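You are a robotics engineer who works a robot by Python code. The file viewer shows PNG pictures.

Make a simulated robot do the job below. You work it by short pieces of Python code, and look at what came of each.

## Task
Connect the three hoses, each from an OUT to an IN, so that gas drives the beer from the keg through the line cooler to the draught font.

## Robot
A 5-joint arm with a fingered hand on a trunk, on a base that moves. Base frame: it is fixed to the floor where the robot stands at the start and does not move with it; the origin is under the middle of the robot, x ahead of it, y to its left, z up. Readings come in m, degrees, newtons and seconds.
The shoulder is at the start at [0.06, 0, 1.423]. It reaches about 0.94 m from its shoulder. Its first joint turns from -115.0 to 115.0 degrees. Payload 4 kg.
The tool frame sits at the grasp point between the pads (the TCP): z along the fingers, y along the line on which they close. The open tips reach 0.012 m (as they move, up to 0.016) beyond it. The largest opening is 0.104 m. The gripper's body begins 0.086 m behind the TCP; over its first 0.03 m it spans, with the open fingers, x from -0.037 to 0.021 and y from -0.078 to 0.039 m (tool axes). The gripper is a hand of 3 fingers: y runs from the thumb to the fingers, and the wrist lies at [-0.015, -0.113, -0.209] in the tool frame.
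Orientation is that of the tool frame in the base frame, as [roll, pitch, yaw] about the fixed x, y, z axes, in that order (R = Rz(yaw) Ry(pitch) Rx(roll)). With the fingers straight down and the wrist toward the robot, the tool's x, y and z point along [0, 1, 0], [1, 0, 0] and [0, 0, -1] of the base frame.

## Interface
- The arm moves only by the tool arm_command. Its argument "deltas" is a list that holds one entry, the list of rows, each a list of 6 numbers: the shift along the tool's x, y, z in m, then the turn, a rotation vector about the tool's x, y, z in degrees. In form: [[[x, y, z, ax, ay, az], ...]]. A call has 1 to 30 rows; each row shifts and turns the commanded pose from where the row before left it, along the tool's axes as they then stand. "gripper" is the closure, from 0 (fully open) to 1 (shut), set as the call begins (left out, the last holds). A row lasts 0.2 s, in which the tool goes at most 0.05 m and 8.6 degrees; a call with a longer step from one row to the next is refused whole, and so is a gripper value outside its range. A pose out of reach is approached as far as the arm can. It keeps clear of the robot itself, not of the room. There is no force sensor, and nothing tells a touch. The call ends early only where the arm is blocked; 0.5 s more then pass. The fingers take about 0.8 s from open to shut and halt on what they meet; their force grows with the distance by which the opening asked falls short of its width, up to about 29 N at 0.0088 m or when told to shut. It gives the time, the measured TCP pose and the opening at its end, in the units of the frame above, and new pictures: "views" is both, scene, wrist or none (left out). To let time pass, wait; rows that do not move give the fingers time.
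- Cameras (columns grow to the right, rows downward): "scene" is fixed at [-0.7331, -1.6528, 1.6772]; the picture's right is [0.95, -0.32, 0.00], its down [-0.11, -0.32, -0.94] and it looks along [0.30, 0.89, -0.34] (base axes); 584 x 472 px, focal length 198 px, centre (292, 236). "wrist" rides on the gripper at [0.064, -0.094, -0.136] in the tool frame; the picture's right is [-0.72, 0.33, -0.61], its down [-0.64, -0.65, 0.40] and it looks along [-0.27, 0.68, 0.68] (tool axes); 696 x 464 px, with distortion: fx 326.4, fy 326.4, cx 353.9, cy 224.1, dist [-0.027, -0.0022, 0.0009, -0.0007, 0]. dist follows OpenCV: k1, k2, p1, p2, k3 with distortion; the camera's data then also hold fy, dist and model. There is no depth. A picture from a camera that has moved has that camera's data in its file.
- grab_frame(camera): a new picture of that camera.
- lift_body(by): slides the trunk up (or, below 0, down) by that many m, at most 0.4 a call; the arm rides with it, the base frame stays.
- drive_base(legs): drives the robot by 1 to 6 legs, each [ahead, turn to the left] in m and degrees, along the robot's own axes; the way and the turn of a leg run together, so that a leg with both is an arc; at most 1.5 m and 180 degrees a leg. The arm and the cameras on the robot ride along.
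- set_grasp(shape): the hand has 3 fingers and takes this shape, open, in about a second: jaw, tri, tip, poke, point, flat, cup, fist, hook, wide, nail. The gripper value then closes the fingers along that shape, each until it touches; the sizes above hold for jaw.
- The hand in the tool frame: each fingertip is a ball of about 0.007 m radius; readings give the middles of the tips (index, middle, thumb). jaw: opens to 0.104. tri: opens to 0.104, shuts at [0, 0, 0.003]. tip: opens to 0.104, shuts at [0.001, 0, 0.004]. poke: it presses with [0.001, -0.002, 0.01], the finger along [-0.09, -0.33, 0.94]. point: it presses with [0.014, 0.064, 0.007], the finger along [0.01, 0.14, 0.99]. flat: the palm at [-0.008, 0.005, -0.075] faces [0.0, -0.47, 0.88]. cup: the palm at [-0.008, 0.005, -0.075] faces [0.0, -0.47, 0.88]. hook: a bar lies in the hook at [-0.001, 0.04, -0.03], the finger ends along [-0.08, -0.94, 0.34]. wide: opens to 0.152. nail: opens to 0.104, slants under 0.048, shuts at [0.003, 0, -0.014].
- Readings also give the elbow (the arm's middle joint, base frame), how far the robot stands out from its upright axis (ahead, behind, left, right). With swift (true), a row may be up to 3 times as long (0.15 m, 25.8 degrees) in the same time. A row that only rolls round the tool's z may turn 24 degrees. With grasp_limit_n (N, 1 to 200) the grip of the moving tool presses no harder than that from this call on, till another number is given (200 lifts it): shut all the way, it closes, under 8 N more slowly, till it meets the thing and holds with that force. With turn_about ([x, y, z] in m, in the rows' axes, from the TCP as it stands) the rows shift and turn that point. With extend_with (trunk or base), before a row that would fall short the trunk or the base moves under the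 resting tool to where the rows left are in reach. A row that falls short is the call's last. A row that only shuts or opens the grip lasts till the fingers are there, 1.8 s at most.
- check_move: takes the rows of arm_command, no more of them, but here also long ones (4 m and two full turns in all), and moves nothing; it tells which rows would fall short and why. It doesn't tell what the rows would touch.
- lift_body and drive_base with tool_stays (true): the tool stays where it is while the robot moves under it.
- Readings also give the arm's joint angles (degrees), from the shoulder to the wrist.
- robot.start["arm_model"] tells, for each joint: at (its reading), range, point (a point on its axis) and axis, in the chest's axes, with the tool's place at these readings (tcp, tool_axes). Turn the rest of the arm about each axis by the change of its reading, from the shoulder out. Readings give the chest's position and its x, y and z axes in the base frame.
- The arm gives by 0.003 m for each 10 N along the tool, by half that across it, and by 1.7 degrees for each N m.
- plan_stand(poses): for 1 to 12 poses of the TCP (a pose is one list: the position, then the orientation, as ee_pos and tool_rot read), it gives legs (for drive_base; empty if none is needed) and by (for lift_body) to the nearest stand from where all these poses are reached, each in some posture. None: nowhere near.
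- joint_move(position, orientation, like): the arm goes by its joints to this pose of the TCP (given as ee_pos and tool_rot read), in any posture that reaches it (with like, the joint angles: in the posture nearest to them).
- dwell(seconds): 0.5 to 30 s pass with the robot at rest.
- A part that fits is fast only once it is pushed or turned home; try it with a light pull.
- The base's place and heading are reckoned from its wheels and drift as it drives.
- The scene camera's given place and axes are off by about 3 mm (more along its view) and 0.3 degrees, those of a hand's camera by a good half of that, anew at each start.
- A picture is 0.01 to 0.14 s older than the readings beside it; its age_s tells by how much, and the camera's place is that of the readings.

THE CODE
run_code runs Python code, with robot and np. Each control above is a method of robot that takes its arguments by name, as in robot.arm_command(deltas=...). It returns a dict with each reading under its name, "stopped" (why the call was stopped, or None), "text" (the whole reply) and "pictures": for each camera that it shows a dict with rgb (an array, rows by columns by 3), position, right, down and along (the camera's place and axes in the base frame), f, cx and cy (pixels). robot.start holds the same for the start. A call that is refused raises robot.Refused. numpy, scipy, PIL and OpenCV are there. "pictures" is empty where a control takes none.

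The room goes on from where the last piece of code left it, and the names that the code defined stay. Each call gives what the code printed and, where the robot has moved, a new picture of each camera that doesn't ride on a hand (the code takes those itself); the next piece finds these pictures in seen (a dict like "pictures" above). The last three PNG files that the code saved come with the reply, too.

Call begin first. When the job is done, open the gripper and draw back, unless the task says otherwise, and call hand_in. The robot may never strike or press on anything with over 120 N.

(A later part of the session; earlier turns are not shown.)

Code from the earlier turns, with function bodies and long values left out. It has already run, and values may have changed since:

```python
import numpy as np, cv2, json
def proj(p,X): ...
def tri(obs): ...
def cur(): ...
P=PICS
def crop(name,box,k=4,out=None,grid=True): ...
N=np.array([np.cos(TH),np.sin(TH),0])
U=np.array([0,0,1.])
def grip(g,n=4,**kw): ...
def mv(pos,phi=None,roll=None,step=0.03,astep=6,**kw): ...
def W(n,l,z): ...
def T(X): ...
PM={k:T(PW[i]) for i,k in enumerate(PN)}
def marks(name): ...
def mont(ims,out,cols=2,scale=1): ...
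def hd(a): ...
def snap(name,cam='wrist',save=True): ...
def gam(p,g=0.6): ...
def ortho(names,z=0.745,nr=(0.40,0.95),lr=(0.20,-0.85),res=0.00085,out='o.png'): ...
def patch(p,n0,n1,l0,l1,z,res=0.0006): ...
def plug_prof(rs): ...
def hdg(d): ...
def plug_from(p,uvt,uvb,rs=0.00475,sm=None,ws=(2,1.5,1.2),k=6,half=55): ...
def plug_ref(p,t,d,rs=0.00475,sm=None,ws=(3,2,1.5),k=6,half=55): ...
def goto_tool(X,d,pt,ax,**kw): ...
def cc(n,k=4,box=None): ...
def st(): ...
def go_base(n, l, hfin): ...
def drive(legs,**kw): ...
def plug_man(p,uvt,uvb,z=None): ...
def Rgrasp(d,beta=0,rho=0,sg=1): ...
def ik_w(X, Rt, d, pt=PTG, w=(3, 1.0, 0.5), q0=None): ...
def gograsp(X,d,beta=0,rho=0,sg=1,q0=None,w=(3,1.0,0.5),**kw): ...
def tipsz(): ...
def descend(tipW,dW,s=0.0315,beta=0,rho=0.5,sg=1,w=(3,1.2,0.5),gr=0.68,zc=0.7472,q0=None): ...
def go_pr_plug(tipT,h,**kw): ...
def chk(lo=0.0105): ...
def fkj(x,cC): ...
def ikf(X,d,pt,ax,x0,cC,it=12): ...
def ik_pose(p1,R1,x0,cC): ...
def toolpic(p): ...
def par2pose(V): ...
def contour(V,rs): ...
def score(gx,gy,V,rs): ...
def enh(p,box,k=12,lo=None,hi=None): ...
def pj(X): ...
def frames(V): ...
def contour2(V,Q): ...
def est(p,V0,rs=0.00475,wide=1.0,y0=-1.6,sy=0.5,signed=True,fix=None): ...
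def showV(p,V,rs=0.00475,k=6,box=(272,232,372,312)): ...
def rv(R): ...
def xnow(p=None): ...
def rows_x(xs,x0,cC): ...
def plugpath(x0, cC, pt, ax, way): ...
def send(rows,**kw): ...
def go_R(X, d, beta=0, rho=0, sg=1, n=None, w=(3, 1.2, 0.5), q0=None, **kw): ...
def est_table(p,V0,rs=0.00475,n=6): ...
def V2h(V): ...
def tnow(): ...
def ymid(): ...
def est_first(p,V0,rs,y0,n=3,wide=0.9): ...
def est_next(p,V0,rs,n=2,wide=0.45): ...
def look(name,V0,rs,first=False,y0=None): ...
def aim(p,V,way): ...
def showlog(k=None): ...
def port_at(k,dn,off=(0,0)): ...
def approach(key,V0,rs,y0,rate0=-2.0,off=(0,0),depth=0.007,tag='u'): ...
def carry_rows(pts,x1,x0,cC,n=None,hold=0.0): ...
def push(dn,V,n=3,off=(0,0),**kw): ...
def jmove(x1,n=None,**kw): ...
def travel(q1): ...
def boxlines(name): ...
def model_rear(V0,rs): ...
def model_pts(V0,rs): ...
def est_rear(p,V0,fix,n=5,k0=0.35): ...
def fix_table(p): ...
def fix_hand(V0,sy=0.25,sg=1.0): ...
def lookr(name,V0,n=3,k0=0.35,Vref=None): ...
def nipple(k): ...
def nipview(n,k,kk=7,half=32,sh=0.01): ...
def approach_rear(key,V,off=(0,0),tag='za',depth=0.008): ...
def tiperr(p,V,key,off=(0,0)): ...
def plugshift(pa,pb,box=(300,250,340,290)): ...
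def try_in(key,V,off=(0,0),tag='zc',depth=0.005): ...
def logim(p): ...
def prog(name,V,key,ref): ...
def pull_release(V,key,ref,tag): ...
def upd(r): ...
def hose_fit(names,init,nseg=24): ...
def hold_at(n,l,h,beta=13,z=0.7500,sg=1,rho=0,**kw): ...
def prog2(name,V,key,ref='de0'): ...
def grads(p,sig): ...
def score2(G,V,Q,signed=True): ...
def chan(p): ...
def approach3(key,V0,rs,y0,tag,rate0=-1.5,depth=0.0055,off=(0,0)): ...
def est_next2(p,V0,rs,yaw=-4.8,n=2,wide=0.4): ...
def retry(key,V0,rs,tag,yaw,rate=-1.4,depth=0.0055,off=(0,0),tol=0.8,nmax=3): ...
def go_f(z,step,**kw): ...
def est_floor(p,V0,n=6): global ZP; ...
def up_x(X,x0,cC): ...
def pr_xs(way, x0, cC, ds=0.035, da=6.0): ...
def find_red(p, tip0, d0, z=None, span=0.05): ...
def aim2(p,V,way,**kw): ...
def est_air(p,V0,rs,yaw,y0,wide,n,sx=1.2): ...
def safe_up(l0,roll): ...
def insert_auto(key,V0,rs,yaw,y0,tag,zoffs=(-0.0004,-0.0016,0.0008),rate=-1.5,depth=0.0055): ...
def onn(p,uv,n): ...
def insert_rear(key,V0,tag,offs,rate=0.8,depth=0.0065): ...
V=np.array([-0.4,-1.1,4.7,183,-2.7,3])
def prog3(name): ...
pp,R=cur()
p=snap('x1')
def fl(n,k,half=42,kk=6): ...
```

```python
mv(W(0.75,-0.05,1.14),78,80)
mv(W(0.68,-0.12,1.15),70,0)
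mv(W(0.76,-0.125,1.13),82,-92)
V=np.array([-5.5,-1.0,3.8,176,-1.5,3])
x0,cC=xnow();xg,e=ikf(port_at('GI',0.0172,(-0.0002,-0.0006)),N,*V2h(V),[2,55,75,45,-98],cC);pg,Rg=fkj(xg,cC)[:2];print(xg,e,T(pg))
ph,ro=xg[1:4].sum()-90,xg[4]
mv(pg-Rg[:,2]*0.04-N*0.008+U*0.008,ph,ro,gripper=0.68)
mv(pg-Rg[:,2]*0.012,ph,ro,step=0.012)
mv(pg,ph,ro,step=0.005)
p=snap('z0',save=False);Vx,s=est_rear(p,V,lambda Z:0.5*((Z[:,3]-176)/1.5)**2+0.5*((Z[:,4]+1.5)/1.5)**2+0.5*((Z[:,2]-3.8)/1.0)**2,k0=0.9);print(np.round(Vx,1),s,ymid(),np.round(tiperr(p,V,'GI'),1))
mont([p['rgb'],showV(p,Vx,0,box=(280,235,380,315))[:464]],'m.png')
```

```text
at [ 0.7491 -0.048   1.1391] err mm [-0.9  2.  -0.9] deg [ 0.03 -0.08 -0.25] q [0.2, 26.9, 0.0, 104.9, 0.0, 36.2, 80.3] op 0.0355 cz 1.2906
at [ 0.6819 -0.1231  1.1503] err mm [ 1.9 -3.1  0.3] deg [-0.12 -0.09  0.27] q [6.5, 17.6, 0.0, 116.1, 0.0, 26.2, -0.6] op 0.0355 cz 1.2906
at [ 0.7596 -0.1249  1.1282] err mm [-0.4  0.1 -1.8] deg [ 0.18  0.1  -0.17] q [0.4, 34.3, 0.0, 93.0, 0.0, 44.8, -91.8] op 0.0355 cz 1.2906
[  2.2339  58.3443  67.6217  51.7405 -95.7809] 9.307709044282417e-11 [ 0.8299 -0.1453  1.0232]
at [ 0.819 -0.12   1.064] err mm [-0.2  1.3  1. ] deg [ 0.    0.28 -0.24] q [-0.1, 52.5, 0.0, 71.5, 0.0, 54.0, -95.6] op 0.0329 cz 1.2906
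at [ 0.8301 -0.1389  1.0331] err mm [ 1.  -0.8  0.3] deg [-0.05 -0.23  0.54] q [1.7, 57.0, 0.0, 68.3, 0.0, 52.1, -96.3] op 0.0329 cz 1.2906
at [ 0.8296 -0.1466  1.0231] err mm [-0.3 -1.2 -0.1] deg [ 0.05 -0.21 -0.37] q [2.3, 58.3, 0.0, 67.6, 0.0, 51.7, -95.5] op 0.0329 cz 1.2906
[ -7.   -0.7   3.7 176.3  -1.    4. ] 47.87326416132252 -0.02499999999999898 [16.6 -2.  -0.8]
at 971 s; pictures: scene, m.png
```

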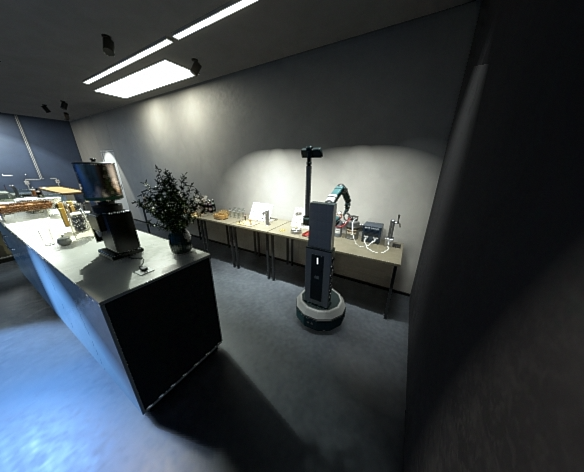

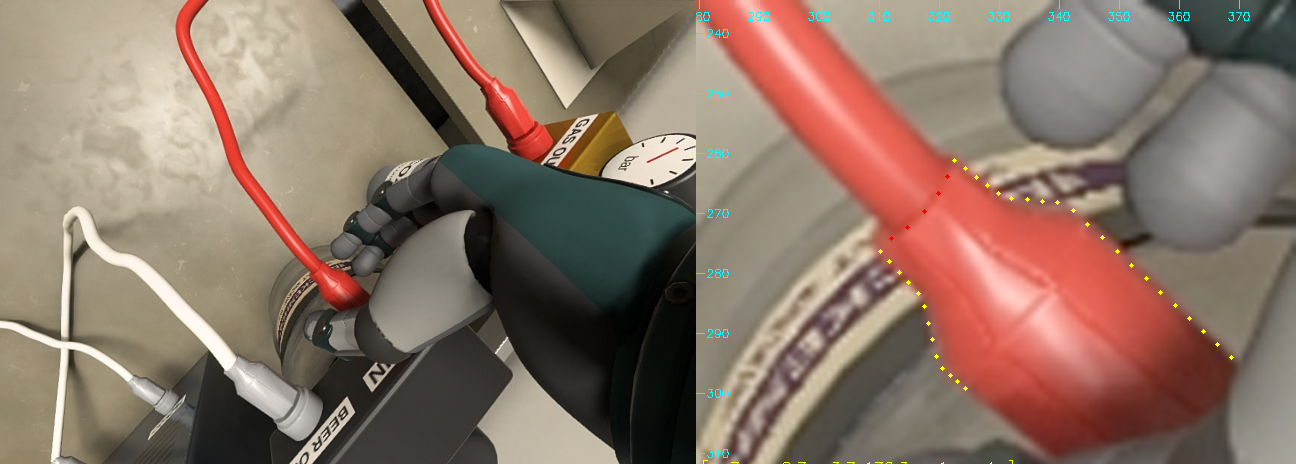

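```python
V=Vx.copy()
print('free',np.round(tiperr(p,V,'GI'),1))
grip(1.0,n=4,grasp_limit_n=7);prog3('z1')
grip(1.0,n=1,grasp_limit_n=22);prog3('z2')
push(0.006,V,2,gripper=1.0,grasp_limit_n=200);prog3('z3')
push(0.003,V,1,off=(0.0012,0));prog3('z4')
push(0.0,V,1,off=(-0.002,0));prog3('z5')
push(0.0,V,1,off=(0.001,0));p=prog3('z6')
mont([cc(n,k=5,box=(280,235,400,335)) for n in ['z2','z3','z6']],'m1.png',cols=3)
```

```text
free [18.1 -1.3 -0.8]
z1 hand [18.1 -1.  -1.1] plug [18.1 -1.4 -2. ] [ -7.1  -0.7   3.7 174.6  -0.8   9.4] s 46 dir [ 1.    -0.011 -0.025] op 0.0126
z2 hand [17.  -0.8 -1.7] plug [17.6 -1.6 -2.3] [ -7.6  -0.8   3.7 174.5  -1.5  12.1] s 43 dir [ 1.    -0.022 -0.021] op 0.0105
z3 hand [17.9 -1.  -2.2] plug [17.7 -1.7 -2.7] [ -6.9  -0.5   2.9 173.5  -1.8   8.6] s 41 dir [ 0.999 -0.036 -0.04 ] op 0.0099
z4 hand [19.1  1.2 -2.2] plug [18.5 -0.1 -3.9] [ -6.6  -0.7   3.  171.1  -1.2  13.3] s 41 dir [ 0.995 -0.053 -0.083] op 0.01
z5 hand [21.2 -1.  -1.6] plug [18.8 -1.7 -1.8] [ -4.8  -0.3   2.9 174.2  -2.6   9.8] s 41 dir [ 0.999 -0.039 -0.022] op 0.0095
z6 hand [21.2 -0.9 -1.7] plug [18.8 -1.4 -2.2] [ -4.7  -0.3   2.9 173.8  -1.9  11.9] s 41 dir [ 0.999 -0.034 -0.036] op 0.0094
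at 976 s; pictures: scene, m1.png
```

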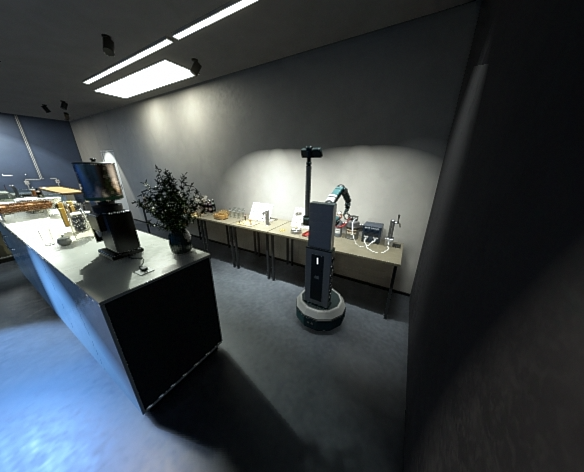

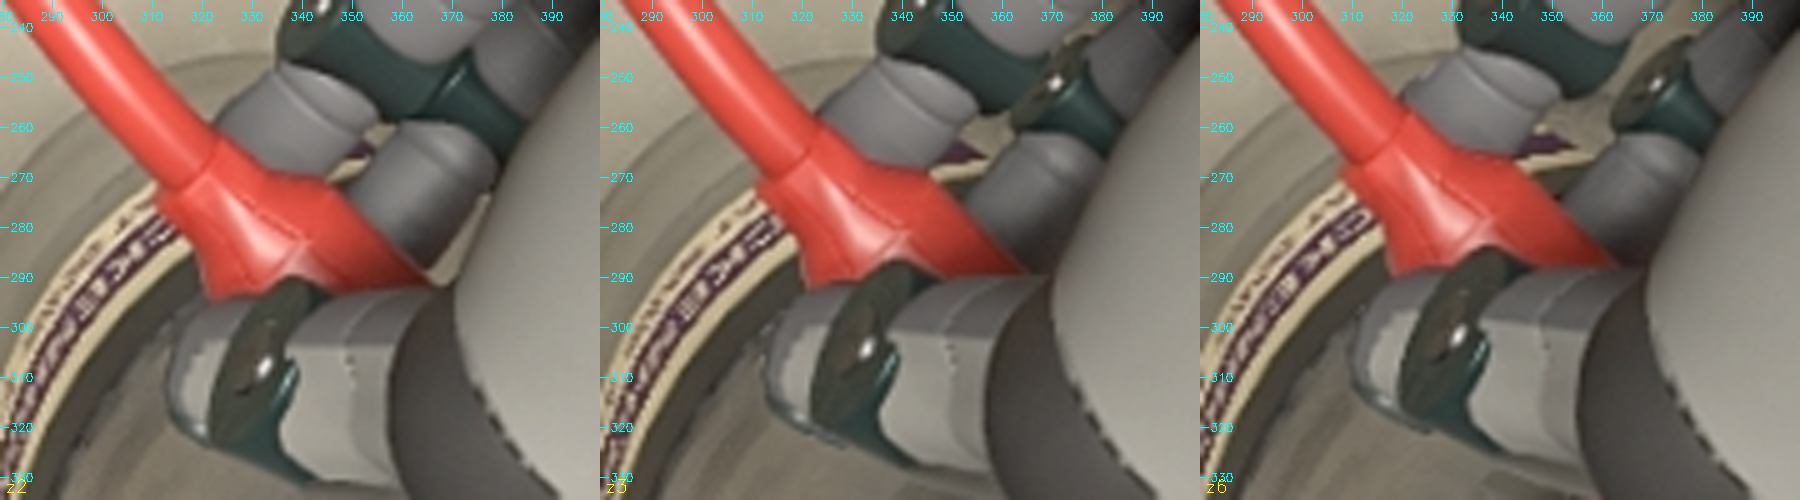

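```python
push(-0.004,V,1);prog3('z7')
grip(0.66,n=3)
pp,R=cur();mv(pp-R[:,2]*0.04-N*0.012+U*0.01,step=0.015)
mv(W(0.75,-0.12,1.14),80,-80)
mv(W(0.68,-0.12,1.15),70,0)
mv(W(0.77,-0.15,1.12),78,80)
mv(W(0.795,PM['GI'][1]-0.012,1.075),85,88);snap('y4',save=False);print(T(P['y4']['position']))
mont([fl('y2','GI',26,10),fl('y4','GI',26,10),fl('y4','KO',26,10)],'m1.png',cols=3)
```

```text
z7 hand [19.8 -0.4 -1.4] plug [18.  -0.8 -1.7] [ -5.4  -0.4   2.8 174.1  -1.8   8.4] s 42 dir [ 0.999 -0.029 -0.028] op 0.0094
at [ 0.8208 -0.1176  1.0667] err mm [-0.5  2.8  1.1] deg [-0.04 -0.22  0.01] q [-0.2, 52.1, 0.0, 71.9, 0.0, 53.4, -95.2] op 0.0362 cz 1.2893
at [ 0.7504 -0.1223  1.1405] err mm [ 0.4 -2.3  0.5] deg [-0.16  0.49 -0.06] q [0.6, 31.7, 0.0, 95.3, 0.0, 43.3, -80.2] op 0.0362 cz 1.2909
at [ 0.68   -0.12    1.1475] err mm [-0.  -0.  -2.5] deg [-0.03 -0.31  0.08] q [6.2, 17.4, 0.0, 117.1, 0.0, 25.3, 0.0] op 0.0362 cz 1.2909
at [ 0.7693 -0.1508  1.1211] err mm [-0.7 -0.8  1.1] deg [-0.09  0.42 -0.01] q [10.6, 31.9, 0.0, 100.0, 0.0, 36.5, 79.9] op 0.0362 cz 1.2909
at [ 0.7942 -0.1621  1.0746] err mm [-0.8 -2.2 -0.4] deg [-0.08 -0.3  -0.14] q [11.1, 42.3, 0.0, 89.3, 0.0, 43.0, 88.0] op 0.0362 cz 1.2909
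[ 0.8392 -0.174   1.2475]
at 989 s; pictures: scene, m1.png
```

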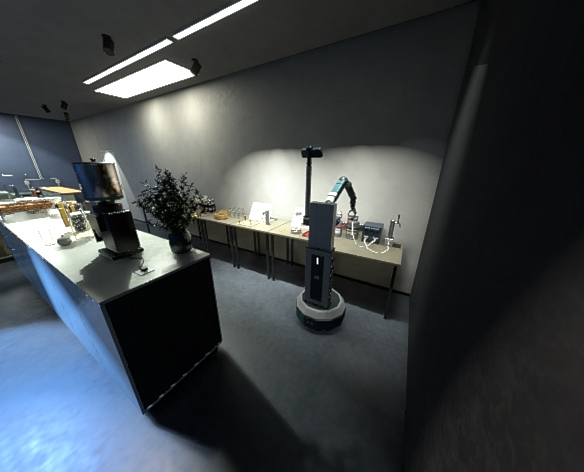

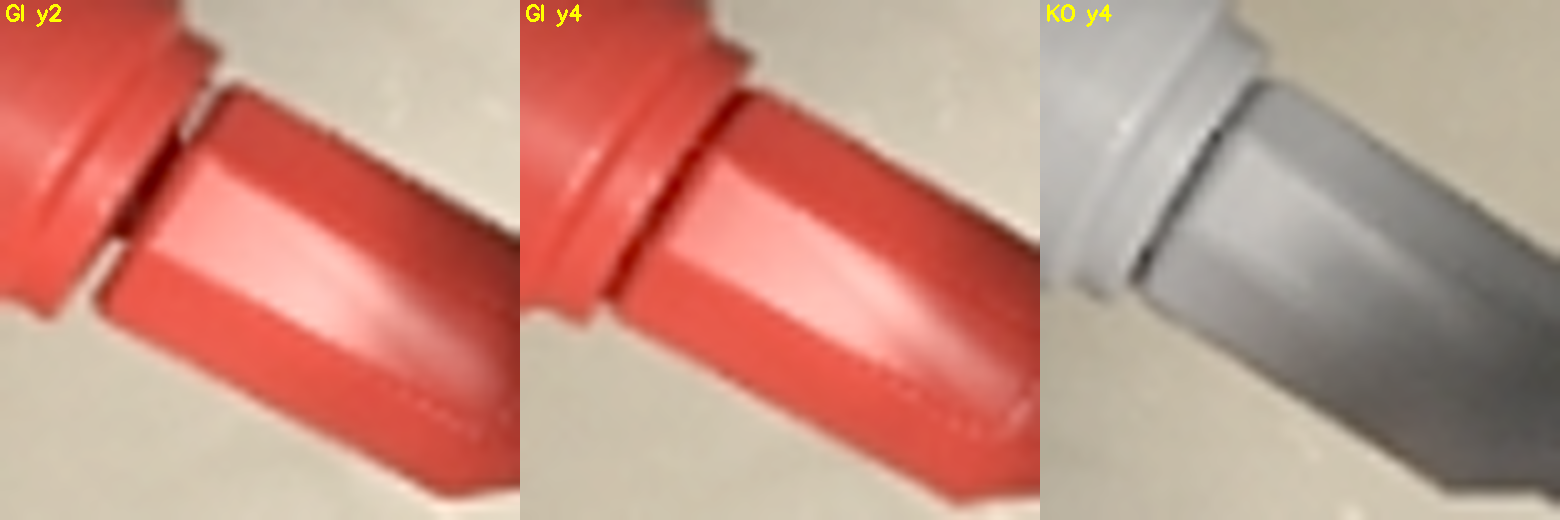

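```python
mv(W(0.77,-0.10,1.12),80,95)
V=np.array([6.3,-1.2,5.6,16,-1.0,3])
x0,cC=xnow();xg,e=ikf(port_at('GO',0.0180,(0.0002,-0.0008)),N,*V2h(V),[-4,50,85,35,105],cC);pg,Rg=fkj(xg,cC)[:2];print(xg,e,T(pg))
ph,ro=xg[1:4].sum()-90,xg[4]
mv(pg-Rg[:,2]*0.045-N*0.004+U*0.008,ph,ro,gripper=0.68)
mv(pg-Rg[:,2]*0.012,ph,ro,step=0.012)
mv(pg,ph,ro,step=0.005)
p=snap('aa0',save=False);print(np.round(tiperr(p,V,'GO'),1),T(p['position']),ymid())
mont([p['rgb'],cv2.resize(cc('aa0',k=6,box=(260,225,380,325)),(557,464))],'m.png')
```

```text
at [ 0.7706 -0.099   1.1192] err mm [ 0.6  1.  -0.8] deg [-0.11 -0.12  0.01] q [5.0, 31.3, 0.0, 101.1, 0.0, 37.5, 95.0] op 0.0362 cz 1.2909
[ -4.7892  48.8619  89.1217  29.8895 105.5584] 8.358210205954953e-07 [ 0.8289 -0.0029  1.0227]
at [ 0.8127 -0.0279  1.0656] err mm [0.2 2.3 1.3] deg [0.12 0.07 0.25] q [-2.5, 41.6, 0.0, 94.4, 0.0, 31.9, 105.5] op 0.0336 cz 1.2909
at [ 0.8249 -0.0114  1.0312] err mm [-0.7 -1.2 -0.5] deg [ 0.01  0.08 -0.39] q [-4.0, 47.1, 0.0, 90.5, 0.0, 30.4, 105.8] op 0.0336 cz 1.2909
at [ 0.8287 -0.003   1.0222] err mm [-0.1 -0.  -0.5] deg [-0.07  0.2   0.03] q [-4.7, 48.7, 0.0, 89.0, 0.0, 30.3, 105.3] op 0.0336 cz 1.2909
[17.  -0.2 -1.6] [ 0.8531 -0.0233  1.198 ] 0.2749999999999992
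at 994 s; pictures: scene, m.png
```

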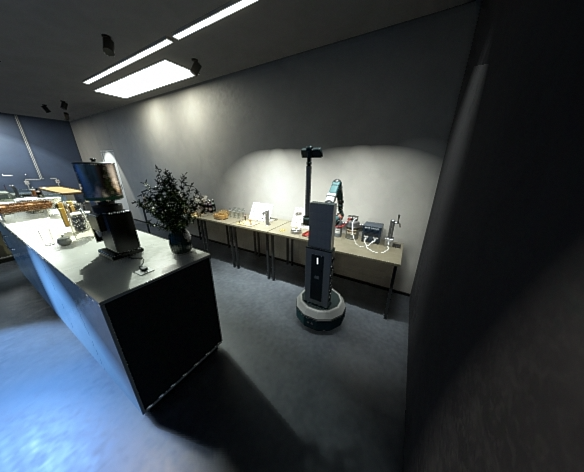

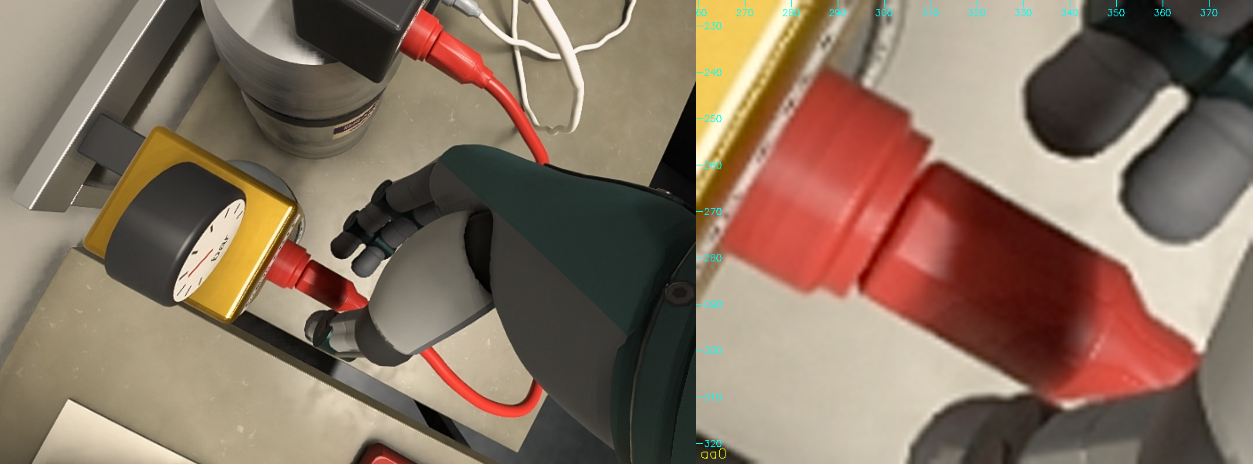

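```python
push(0.0015,V,1)
grip(1.0,n=4,grasp_limit_n=7);prog2('aa1',V,'GO','aa0')
grip(1.0,n=1,grasp_limit_n=20);prog2('aa2',V,'GO','aa0')
push(0.006,V,2,gripper=1.0,grasp_limit_n=200);prog2('aa3',V,'GO','aa0')
push(0.002,V,1,off=(0.002,0));prog2('aa4',V,'GO','aa0')
push(0.0,V,1,off=(-0.002,0));prog2('aa5',V,'GO','aa0')
push(-0.005,V,1);prog2('aa6',V,'GO','aa0')
mont([cc(n,k=8,box=(280,240,345,305)) for n in ['aa1','aa2','aa3','aa4','aa5','aa6']],'m1.png',cols=3)
```

```text
aa1 [18.9 -0.6 -1. ] cam [ 0.855  -0.0238  1.1986] shift [1.75 0.  ] op 0.0137
aa2 [18.9 -0.6 -0.6] cam [ 0.8549 -0.0239  1.1991] shift [1.75 0.  ] op 0.0111
aa3 [20.7 -2.3 -0.1] cam [ 0.857  -0.0252  1.1996] shift [6.   3.75] op 0.0088
aa4 [21.5 -1.3  0. ] cam [ 0.8579 -0.0243  1.1997] shift [7. 4.] op 0.0087
aa5 [21.7 -1.5  0. ] cam [ 0.8583 -0.0248  1.1997] shift [7.   4.25] op 0.0087
aa6 [21.2 -1.3 -0.1] cam [ 0.8569 -0.0245  1.1995] shift [5.75 3.25] op 0.0082
at 999 s; pictures: scene, m1.png
```

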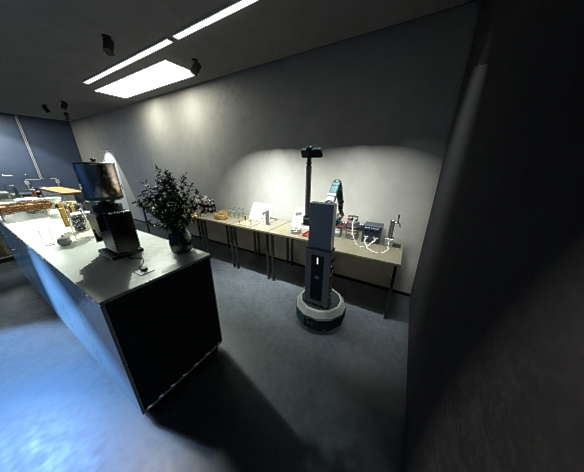

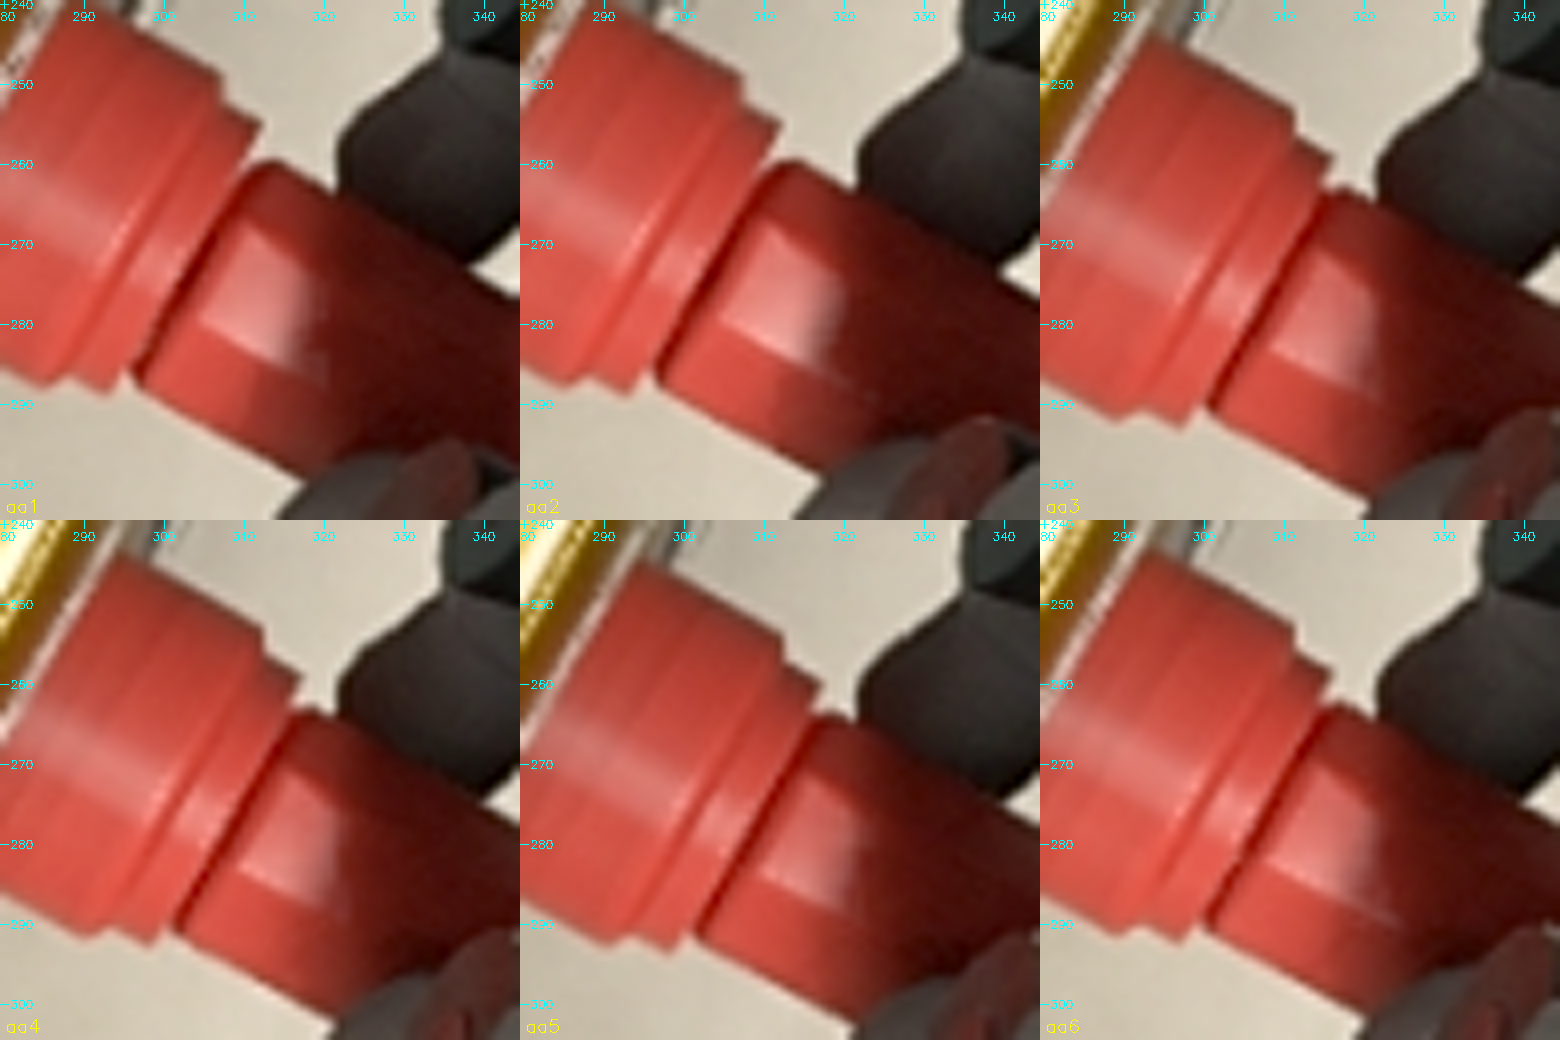

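```python
push(-0.007,V,2,gripper=1.0,grasp_limit_n=12);prog2('ab1',V,'GO','aa0')
grip(1.0,n=3);prog2('ab2',V,'GO','aa0')
push(0.004,V,1);prog2('ab3',V,'GO','aa0')
mont([cc(n,k=8,box=(280,240,345,305)) for n in ['ab1','ab2','ab3']],'m1.png',cols=3)
```

```text
ab1 [16.4 -1.   0.1] cam [ 0.8516 -0.0242  1.1997] shift [-1.  -0.5] op 0.0073
ab2 [16.1 -1.   0.3] cam [ 0.8511 -0.0242  1.1998] shift [-1.75 -1.  ] op 0.0069
ab3 [17.  -1.3 -0.3] cam [ 0.853  -0.0247  1.1993] shift [-0.75 -0.25] op 0.0069
at 1001 s; pictures: scene, m1.png
```

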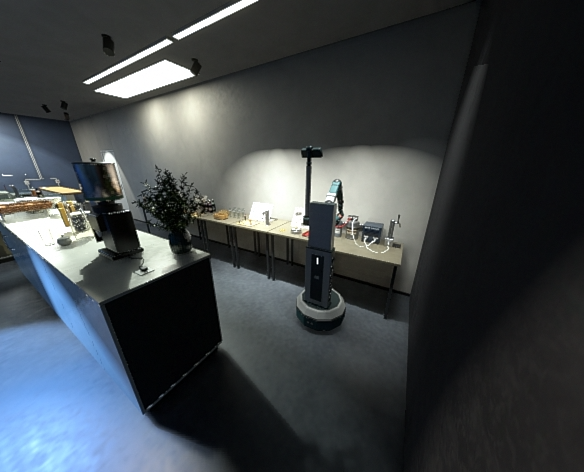

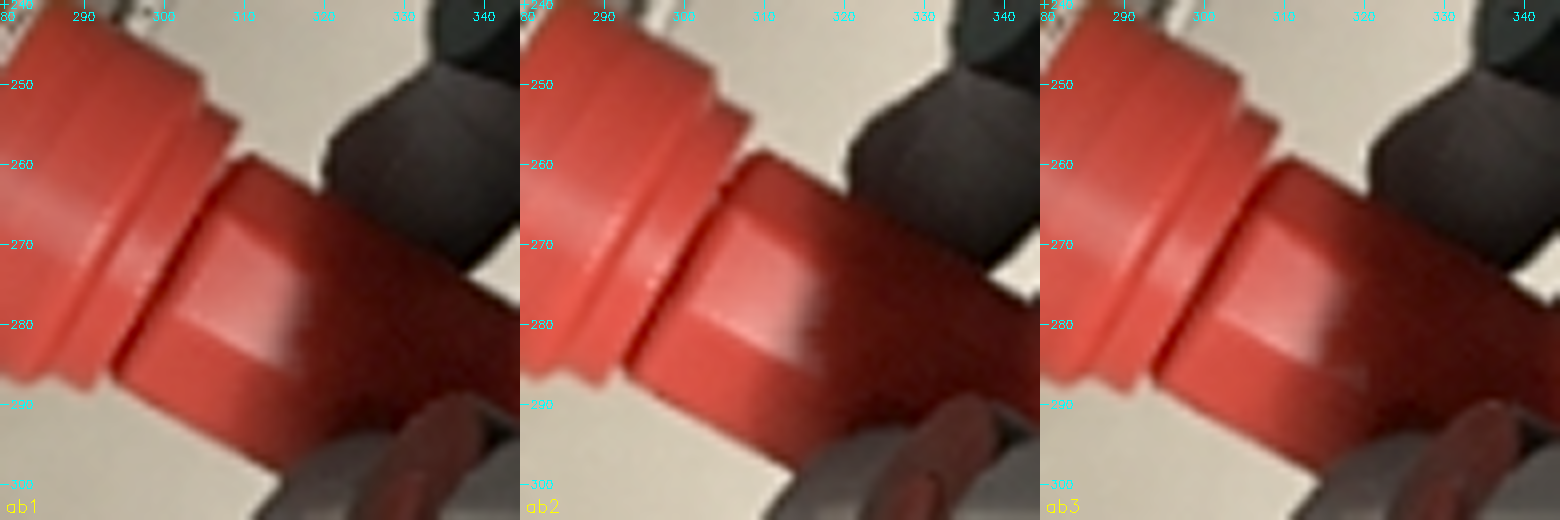

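```python
push(0.005,V,2,gripper=1.0,grasp_limit_n=18);prog2('ab4',V,'GO','aa0')
push(-0.003,V,1)
grip(0.66,n=3);snap('ab5',save=False)
pp,R=cur();mv(pp-R[:,2]*0.045-N*0.015+U*0.008,step=0.015)
snap('ab6',save=False)
mv(W(0.76,-0.06,1.13),75,90)
mv(W(0.66,-0.10,1.15),60,30)
mont([fl('ab5','GO',30,9),fl('ab6','GO',30,9),fl('ab6','GI',30,9)],'m1.png',cols=3)
# earlier close views of the font's plug, camera near the plane of the mouth
cand=[]
for n,p_ in P.items():
    if 'tp' not in p_: continue
print(list(P.keys())[-175:-120])
```

```text
ab4 [18.4 -1.9 -0.3] cam [ 0.8554 -0.0248  1.1994] shift [0.75 1.  ] op 0.0069
at [ 0.8049 -0.0301  1.0634] err mm [-0.4  0.4 -1.3] deg [-0.06 -0.22  0.33] q [-2.4, 40.6, 0.0, 96.3, 0.0, 30.7, 105.0] op 0.036 cz 1.2896
at [ 0.7612 -0.0607  1.1317] err mm [ 1.2 -0.7  1.7] deg [-0.1   0.2   0.02] q [1.2, 27.3, 0.0, 106.5, 0.0, 31.4, 89.8] op 0.036 cz 1.2896
at [ 0.6586 -0.1     1.148 ] err mm [-1.4 -0.  -2. ] deg [ 0.08 -0.11 -0.28] q [5.9, 9.7, 0.0, 131.8, 0.0, 8.4, 30.2] op 0.036 cz 1.2896
['j4', 'j5', 'e3', 'e4', 'e5', 'e6', 'l1', 'l2', 'm0', 'n1', 'n2', 'n3', 'n4', 'n5', 'n6', 'n7', 'o0', 'o1', 'o2', 'o3', 'o4', 'o5', 'o6', 'p1', 'p2', 'p3', 'p4', 'p5', 'q1', 'q2', 'q3', 'r0', 'r1', 'r2', 'u1', 'u2', 'u3', 'u4', 'u5', 'u6', 'u7', 'u8', 'u9', 'u10', 'v1', 'v2', 'v3', 'w1', 'w2', 'w3', 'x1', 'x2', 'x3', 'x4', 'w4']
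at 1010 s; pictures: scene, m1.png
```

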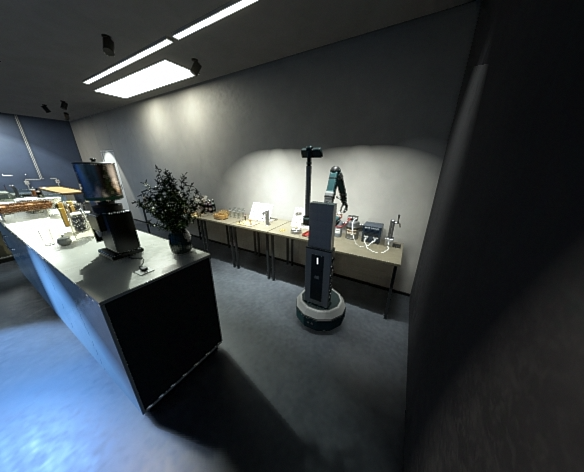

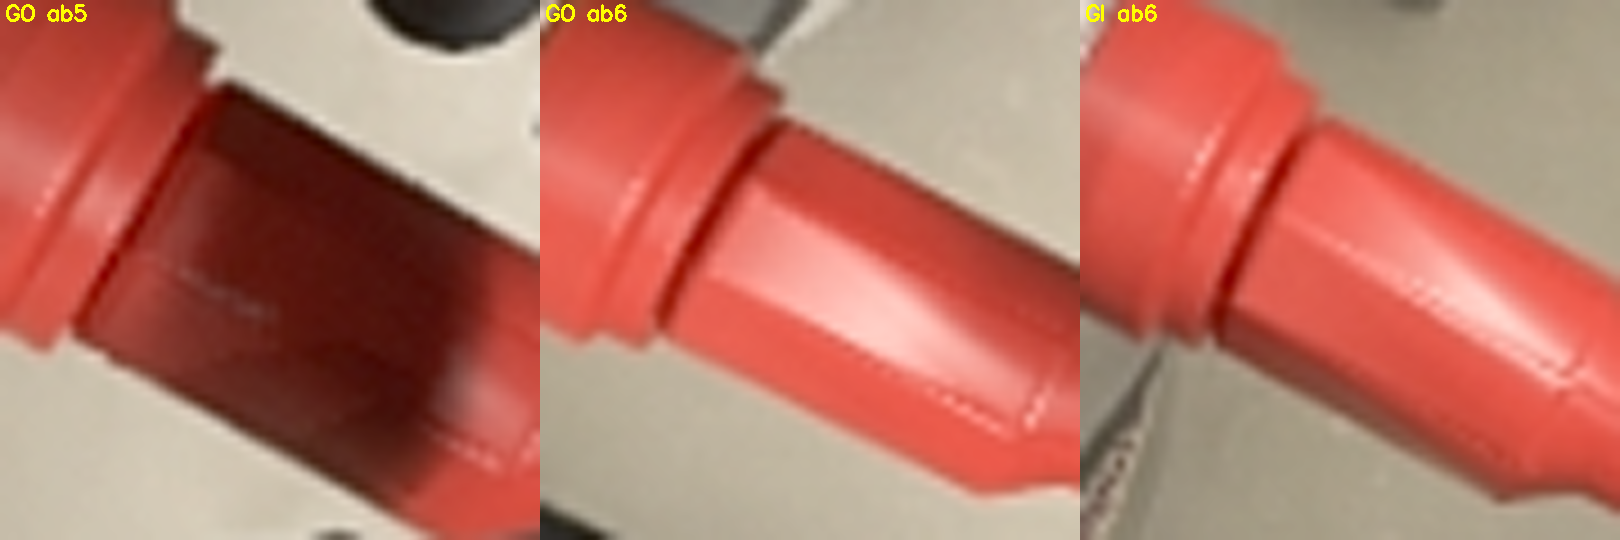

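```python
travel(0)
r=drive(go_base(0.212,-0.45,0))
mv(W(0.66,-0.55,1.0),70,60)
mv(W(0.74,-0.60,0.93),70,80);p=snap('ac1',save=False)
mv(W(0.72,-0.45,0.93),60,60);p=snap('ac2',save=False)
mont([marks('ac1'),marks('ac2')],'m.png')
```

```text
jmove [ 0.6456 -0.1012  1.118 ] [5.8, 11.9, 0.0, 137.9, 0.0, -4.4, 20.0]
jmove [ 0.6428 -0.0605  1.1159] [0.2, 12.0, 0.0, 138.6, 0.0, -6.0, 19.9]
[[0.0, 89.476], [-0.365, 0.0], [0.0, -89.531]]
None (array([ 0.1642, -0.4522]), np.float64(-0.4391874012414442)) [ 0.2242 -0.4527  1.2907] [ 0.6497 -0.4303  1.1151]
at [ 0.662  -0.5488  1.0004] err mm [2.  1.2 0.4] deg [-0.06 -0.09  0.21] q [17.1, 34.6, 0.0, 127.1, 0.0, -1.7, 59.9] op 0.036 cz 1.2907
at [ 0.7387 -0.5992  0.9293] err mm [-1.3  0.8 -0.7] deg [ 0.23  0.15 -0.31] q [19.6, 52.2, 0.0, 108.0, 0.0, 0.0, 80.3] op 0.0357 cz 1.2907
at [ 0.7185 -0.4509  0.9284] err mm [-1.5 -0.9 -1.6] deg [-0.13  0.23 -0.08] q [4.0, 49.9, 0.0, 120.3, 0.0, -20.0, 59.6] op 0.0357 cz 1.2907
at 1029 s; pictures: scene, m.png
```

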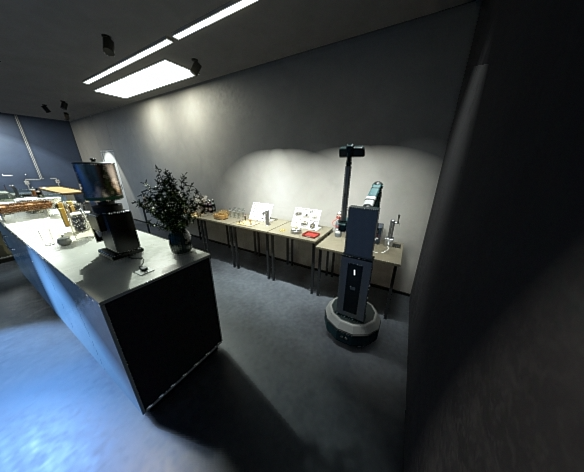

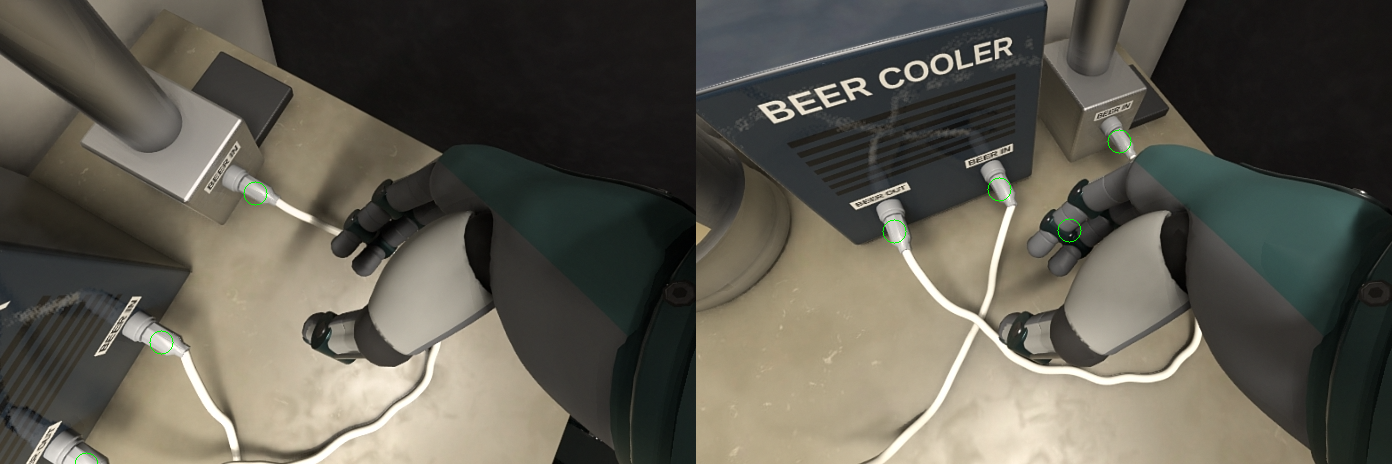

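```python
fi=T(tri([(P['ac1'],(245,184)),(P['ac2'],(421,133))])[0]);ci=T(tri([(P['ac1'],(147,333)),(P['ac2'],(299,177))])[0]);print(fi,ci)
dn=(fi[0]+ci[0])/2-0.85;dl=((fi[1]-PM['FI'][1])+(ci[1]-PM['CI'][1]))/2;print(dn,dl)
ims=[]
for nm,k in [('ad1','FI'),('ad2','CI'),('ad3','CO')]:
    mv(W(0.76+dn,PM[k][1]+dl-0.012,0.90),80,88)
    mv(W(0.795+dn,PM[k][1]+dl-0.012,0.858),85,88);p=snap(nm,save=False);print(T(p['position']))
    u,v=np.round(proj(p,W(0.845+dn,PM[k][1]+dl,PM[k][2]))).astype(int);im=crop(gam(p,.75),(u-28,v-28,u+28,v+28),10,grid=False);cv2.putText(im,k,(5,20),0,.7,(255,255,0),2);ims.append(im)
    mv(W(0.76+dn,PM[k][1]+dl-0.012,0.90),80,88)
mont(ims,'m1.png',cols=3)
```

```text
[ 0.8619 -0.6431  0.802 ] [ 0.8646 -0.4866  0.8029]
0.01324859735559536 -0.0026139912321849756
at [ 0.7764 -0.6536  0.9007] err mm [3.2 0.8 0.7] deg [-0.28 -0.32  0.35] q [23.1, 62.2, 0.0, 87.0, 0.0, 20.4, 87.8] op 0.0357 cz 1.2907
at [ 0.8081 -0.6537  0.8564] err mm [-0.1  0.6 -1.6] deg [ 0.03  0.19 -0.23] q [21.9, 73.9, 0.0, 68.2, 0.0, 33.0, 88.2] op 0.0357 cz 1.2907
[ 0.8513 -0.6757  1.0286]
at [ 0.7717 -0.6558  0.901 ] err mm [-1.5 -1.4  1. ] deg [-0.16 -0.26  0.14] q [23.5, 61.7, 0.0, 87.9, 0.0, 20.1, 87.5] op 0.0357 cz 1.2907
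at [ 0.7723 -0.5003  0.9012] err mm [-1.  -0.9  1.2] deg [-0.04  0.08 -0.04] q [8.3, 58.6, 0.0, 95.8, 0.0, 15.6, 88.0] op 0.0357 cz 1.2907
at [ 0.8095 -0.4984  0.8567] err mm [ 1.3  1.  -1.3] deg [0.06 0.09 0.16] q [7.6, 70.3, 0.0, 77.3, 0.0, 27.5, 87.9] op 0.0357 cz 1.2907
[ 0.8571 -0.508   1.0286]
at [ 0.773  -0.499   0.9016] err mm [-0.2  0.3  1.6] deg [ 0.02 -0.21 -0.22] q [8.2, 58.6, 0.0, 96.0, 0.0, 15.2, 88.2] op 0.0357 cz 1.2907
at [ 0.7748 -0.3908  0.9014] err mm [ 1.6 -1.   1.4] deg [ 0.05 -0.12 -0.34] q [-3.0, 58.7, 0.0, 95.5, 0.0, 15.7, 88.1] op 0.0357 cz 1.2907
at [ 0.8062 -0.388   0.8561] err mm [-2.1  1.8 -1.9] deg [-0.13  0.18  0.46] q [-3.1, 70.0, 0.0, 77.9, 0.0, 27.3, 87.6] op 0.0357 cz 1.2907
[ 0.8551 -0.3885  1.0282]
at [ 0.774  -0.3916  0.901 ] err mm [ 0.7 -1.9  1. ] deg [ 0.06 -0.1  -0.23] q [-3.0, 58.8, 0.0, 95.4, 0.0, 15.7, 88.1] op 0.0357 cz 1.2907
at 1040 s; pictures: scene, m1.png
```

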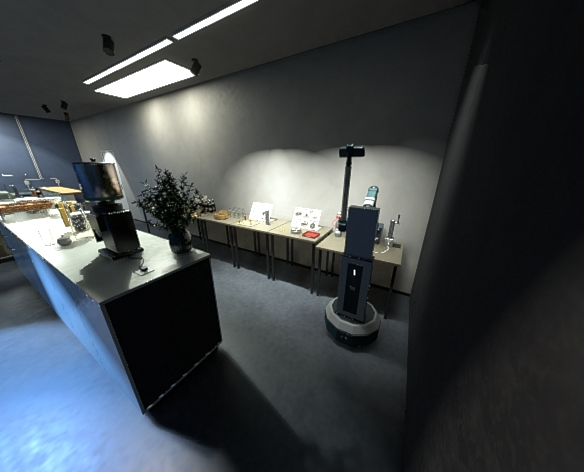

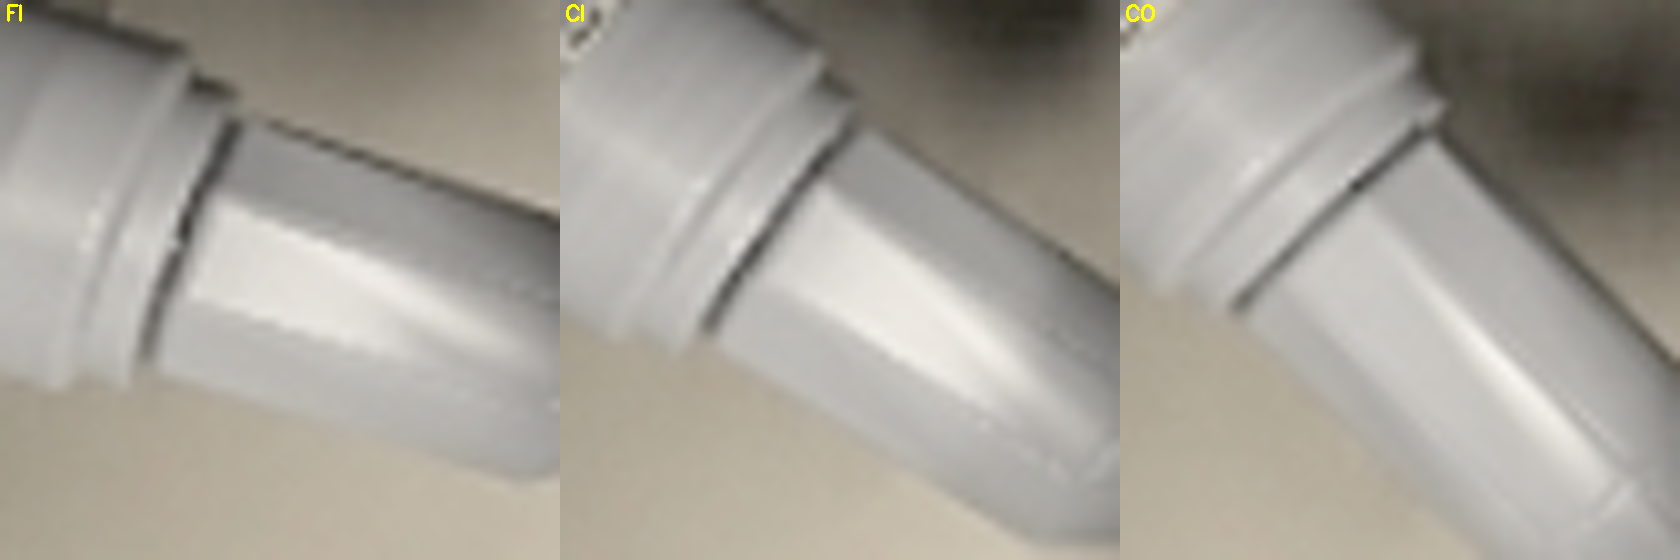

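```python
mv(W(0.76+dn,PM['FI'][1]+dl-0.005,0.90),80,95)
ims=[]
for nm,a in [('ae1',0.800),('ae2',0.805)]:
    mv(W(a+dn,PM['FI'][1]+dl-0.012,0.845),86,100);p=snap(nm,save=False);print(T(p['position']))
    u,v=np.round(proj(p,W(0.845+dn,PM['FI'][1]+dl,PM['FI'][2]))).astype(int);im=crop(gam(p,.75),(u-28,v-28,u+28,v+28),12,grid=False);ims.append(im)
mont(ims,'m1.png',cols=2)
```

```text
at [ 0.775  -0.6469  0.8981] err mm [ 1.8  0.5 -1.9] deg [0.15 0.43 0.15] q [22.4, 62.1, 0.0, 87.8, 0.0, 20.5, 95.0] op 0.0357 cz 1.2907
at [ 0.8127 -0.6543  0.8459] err mm [-0.6  0.   0.9] deg [-0.04 -0.27  0.11] q [21.5, 75.7, 0.0, 66.7, 0.0, 33.4, 99.9] op 0.0357 cz 1.2907
[ 0.8514 -0.688   1.0169]
at [ 0.8185 -0.6547  0.8457] err mm [ 0.2 -0.4  0.7] deg [ 0.07  0.12 -0.08] q [21.3, 76.6, 0.0, 64.6, 0.0, 34.9, 100.1] op 0.0357 cz 1.2907
[ 0.8577 -0.688   1.0161]
at 1044 s; pictures: scene, m1.png
```

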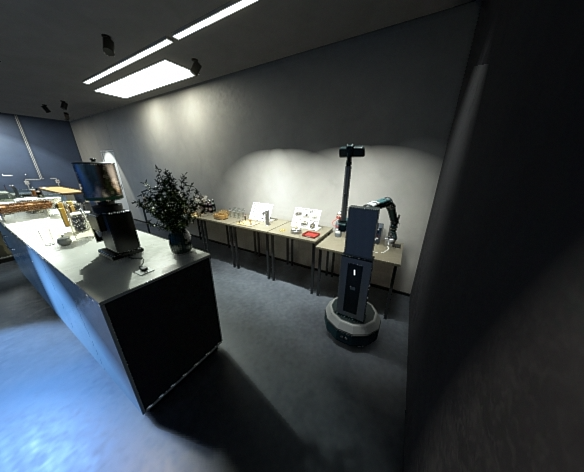

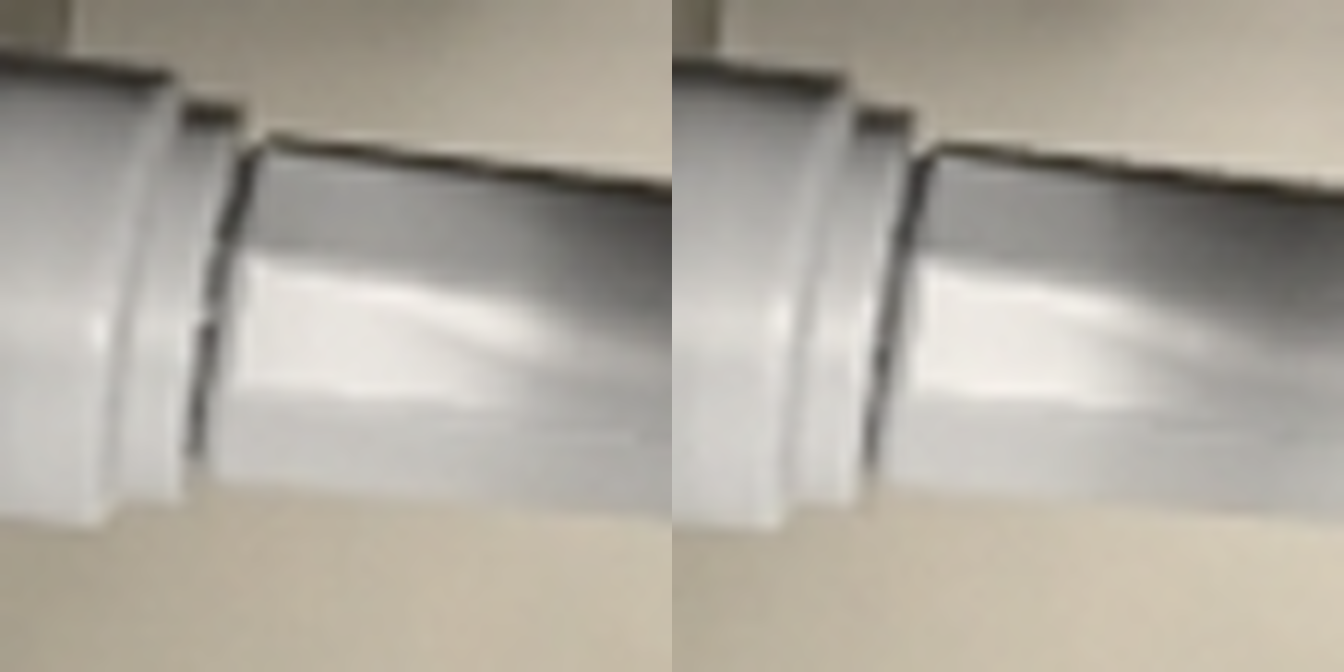

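```python
mv(W(0.75,-0.62,0.93),78,85)
mv(W(0.64,-0.48,1.08),60,30)
travel(0)
r=drive([[-0.22,0]])
grip(0.0,n=5)
mv(W(0.47,-0.50,1.16),28,35);p=snap('fin1',save=False)
mv(W(0.45,-0.33,1.16),30,50);p=snap('fin2',save=False)
mv(W(0.40,-0.43,1.14),45,20)
r=upd(robot.dwell(seconds=2))
sc=robot.grab_frame(camera='scene')['pictures']['scene']
mont([P['fin1']['rgb'],P['fin2']['rgb']],'m.png');st()
```

```text
at [ 0.7492 -0.6195  0.9292] err mm [-0.8  0.5 -0.8] deg [-0.06 -0.03  0.03] q [21.2, 54.3, 0.0, 99.1, 0.0, 14.4, 84.8] op 0.0357 cz 1.2907
at [ 0.6394 -0.4814  1.0812] err mm [-0.6 -1.4  1.2] deg [-0.09  0.01 -0.16] q [7.9, 17.2, 0.0, 138.2, 0.0, -5.4, 29.9] op 0.0357 cz 1.2907
jmove [ 0.6522 -0.4883  1.1186] [7.9, 12.1, 0.0, 137.6, 0.0, -4.7, 20.2]
jmove [ 0.6555 -0.4287  1.1174] [0.0, 12.2, 0.0, 137.8, 0.0, -5.3, 20.0]
None (array([-0.0549, -0.4509]), np.float64(0.010687437956050976)) [ 0.0051 -0.4509  1.2898] [ 0.4383 -0.424   1.118 ]
Traceback (most recent call last):
  File "code193", line 6, in <module>
    mv(W(0.47,-0.50,1.16),28,35);p=snap('fin1',save=False)
    ~~^^^^^^^^^^^^^^^^^^^^^^^^^^
  File "code9", line 29, in mv
    return run_poses(path_pr(np.array(pos),phi_of(q0) if phi is None else phi,q0[6] if roll is None else roll,step,astep),**kw)
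                     ~~~~~~~^^^^^^^^^^^^^^^^^^^^^^^^^^^^^^^^^^^^^^^^^^^^^^^^^^^^^^^^^^^^^^^^^^^^^^^^^^^^^^^^^^^^^^^^^^^^^
  File "code9", line 16, in path_pr
    if e>1e-3 or not okq(q,0.3): raise Exception(f'unreachable t={t} q={q} e={e}')
                                 ^^^^^^^^^^^^^^^^^^^^^^^^^^^^^^^^^^^^^^^^^^^^^^^^^
Exception: unreachable t=0.8888888888888888 q=[  8.9282  12.5422   0.     146.9998   0.     -38.5864  33.3556] e=0.0006700885579451902
at 1055 s; pictures: scene
```

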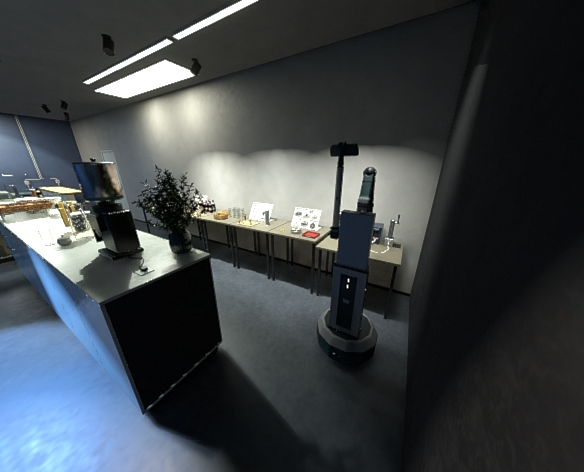

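```python
mv(W(0.53,-0.50,1.12),35,50);p=snap('fin1',save=False)
mv(W(0.52,-0.30,1.12),35,60);p=snap('fin2',save=False)
mv(W(0.45,-0.43,1.11),55,20)
r=upd(robot.dwell(seconds=2))
mont([P['fin2']['rgb'],P['fin1']['rgb']],'m.png');st()
```

```text
at [ 0.5291 -0.5008  1.1202] err mm [-0.9 -0.8  0.2] deg [-0.22  0.16 -0.06] q [9.5, 24.7, 0.0, 134.5, 0.0, -34.0, 49.7] op 0.1031 cz 1.2904
at [ 0.5214 -0.301   1.1189] err mm [ 1.4 -1.  -1.1] deg [-0.21 -0.18 -0.13] q [-12.1, 26.5, 0.0, 133.1, 0.0, -34.8, 59.7] op 0.1031 cz 1.2904
at [ 0.4492 -0.4294  1.1097] err mm [-0.8  0.6 -0.3] deg [ 0.19 -0.01 -0.29] q [0.6, 14.8, 0.0, 135.5, 0.0, -5.3, 20.3] op 0.1031 cz 1.2904
t 1064.7 op 0.1031 [[0.0087, 0.0564, 0.0026], [-0.0092, 0.0587, 0.0044], [-0.0002, -0.0593, 0.0016]]
at 1065 s; pictures: scene, m.png
```

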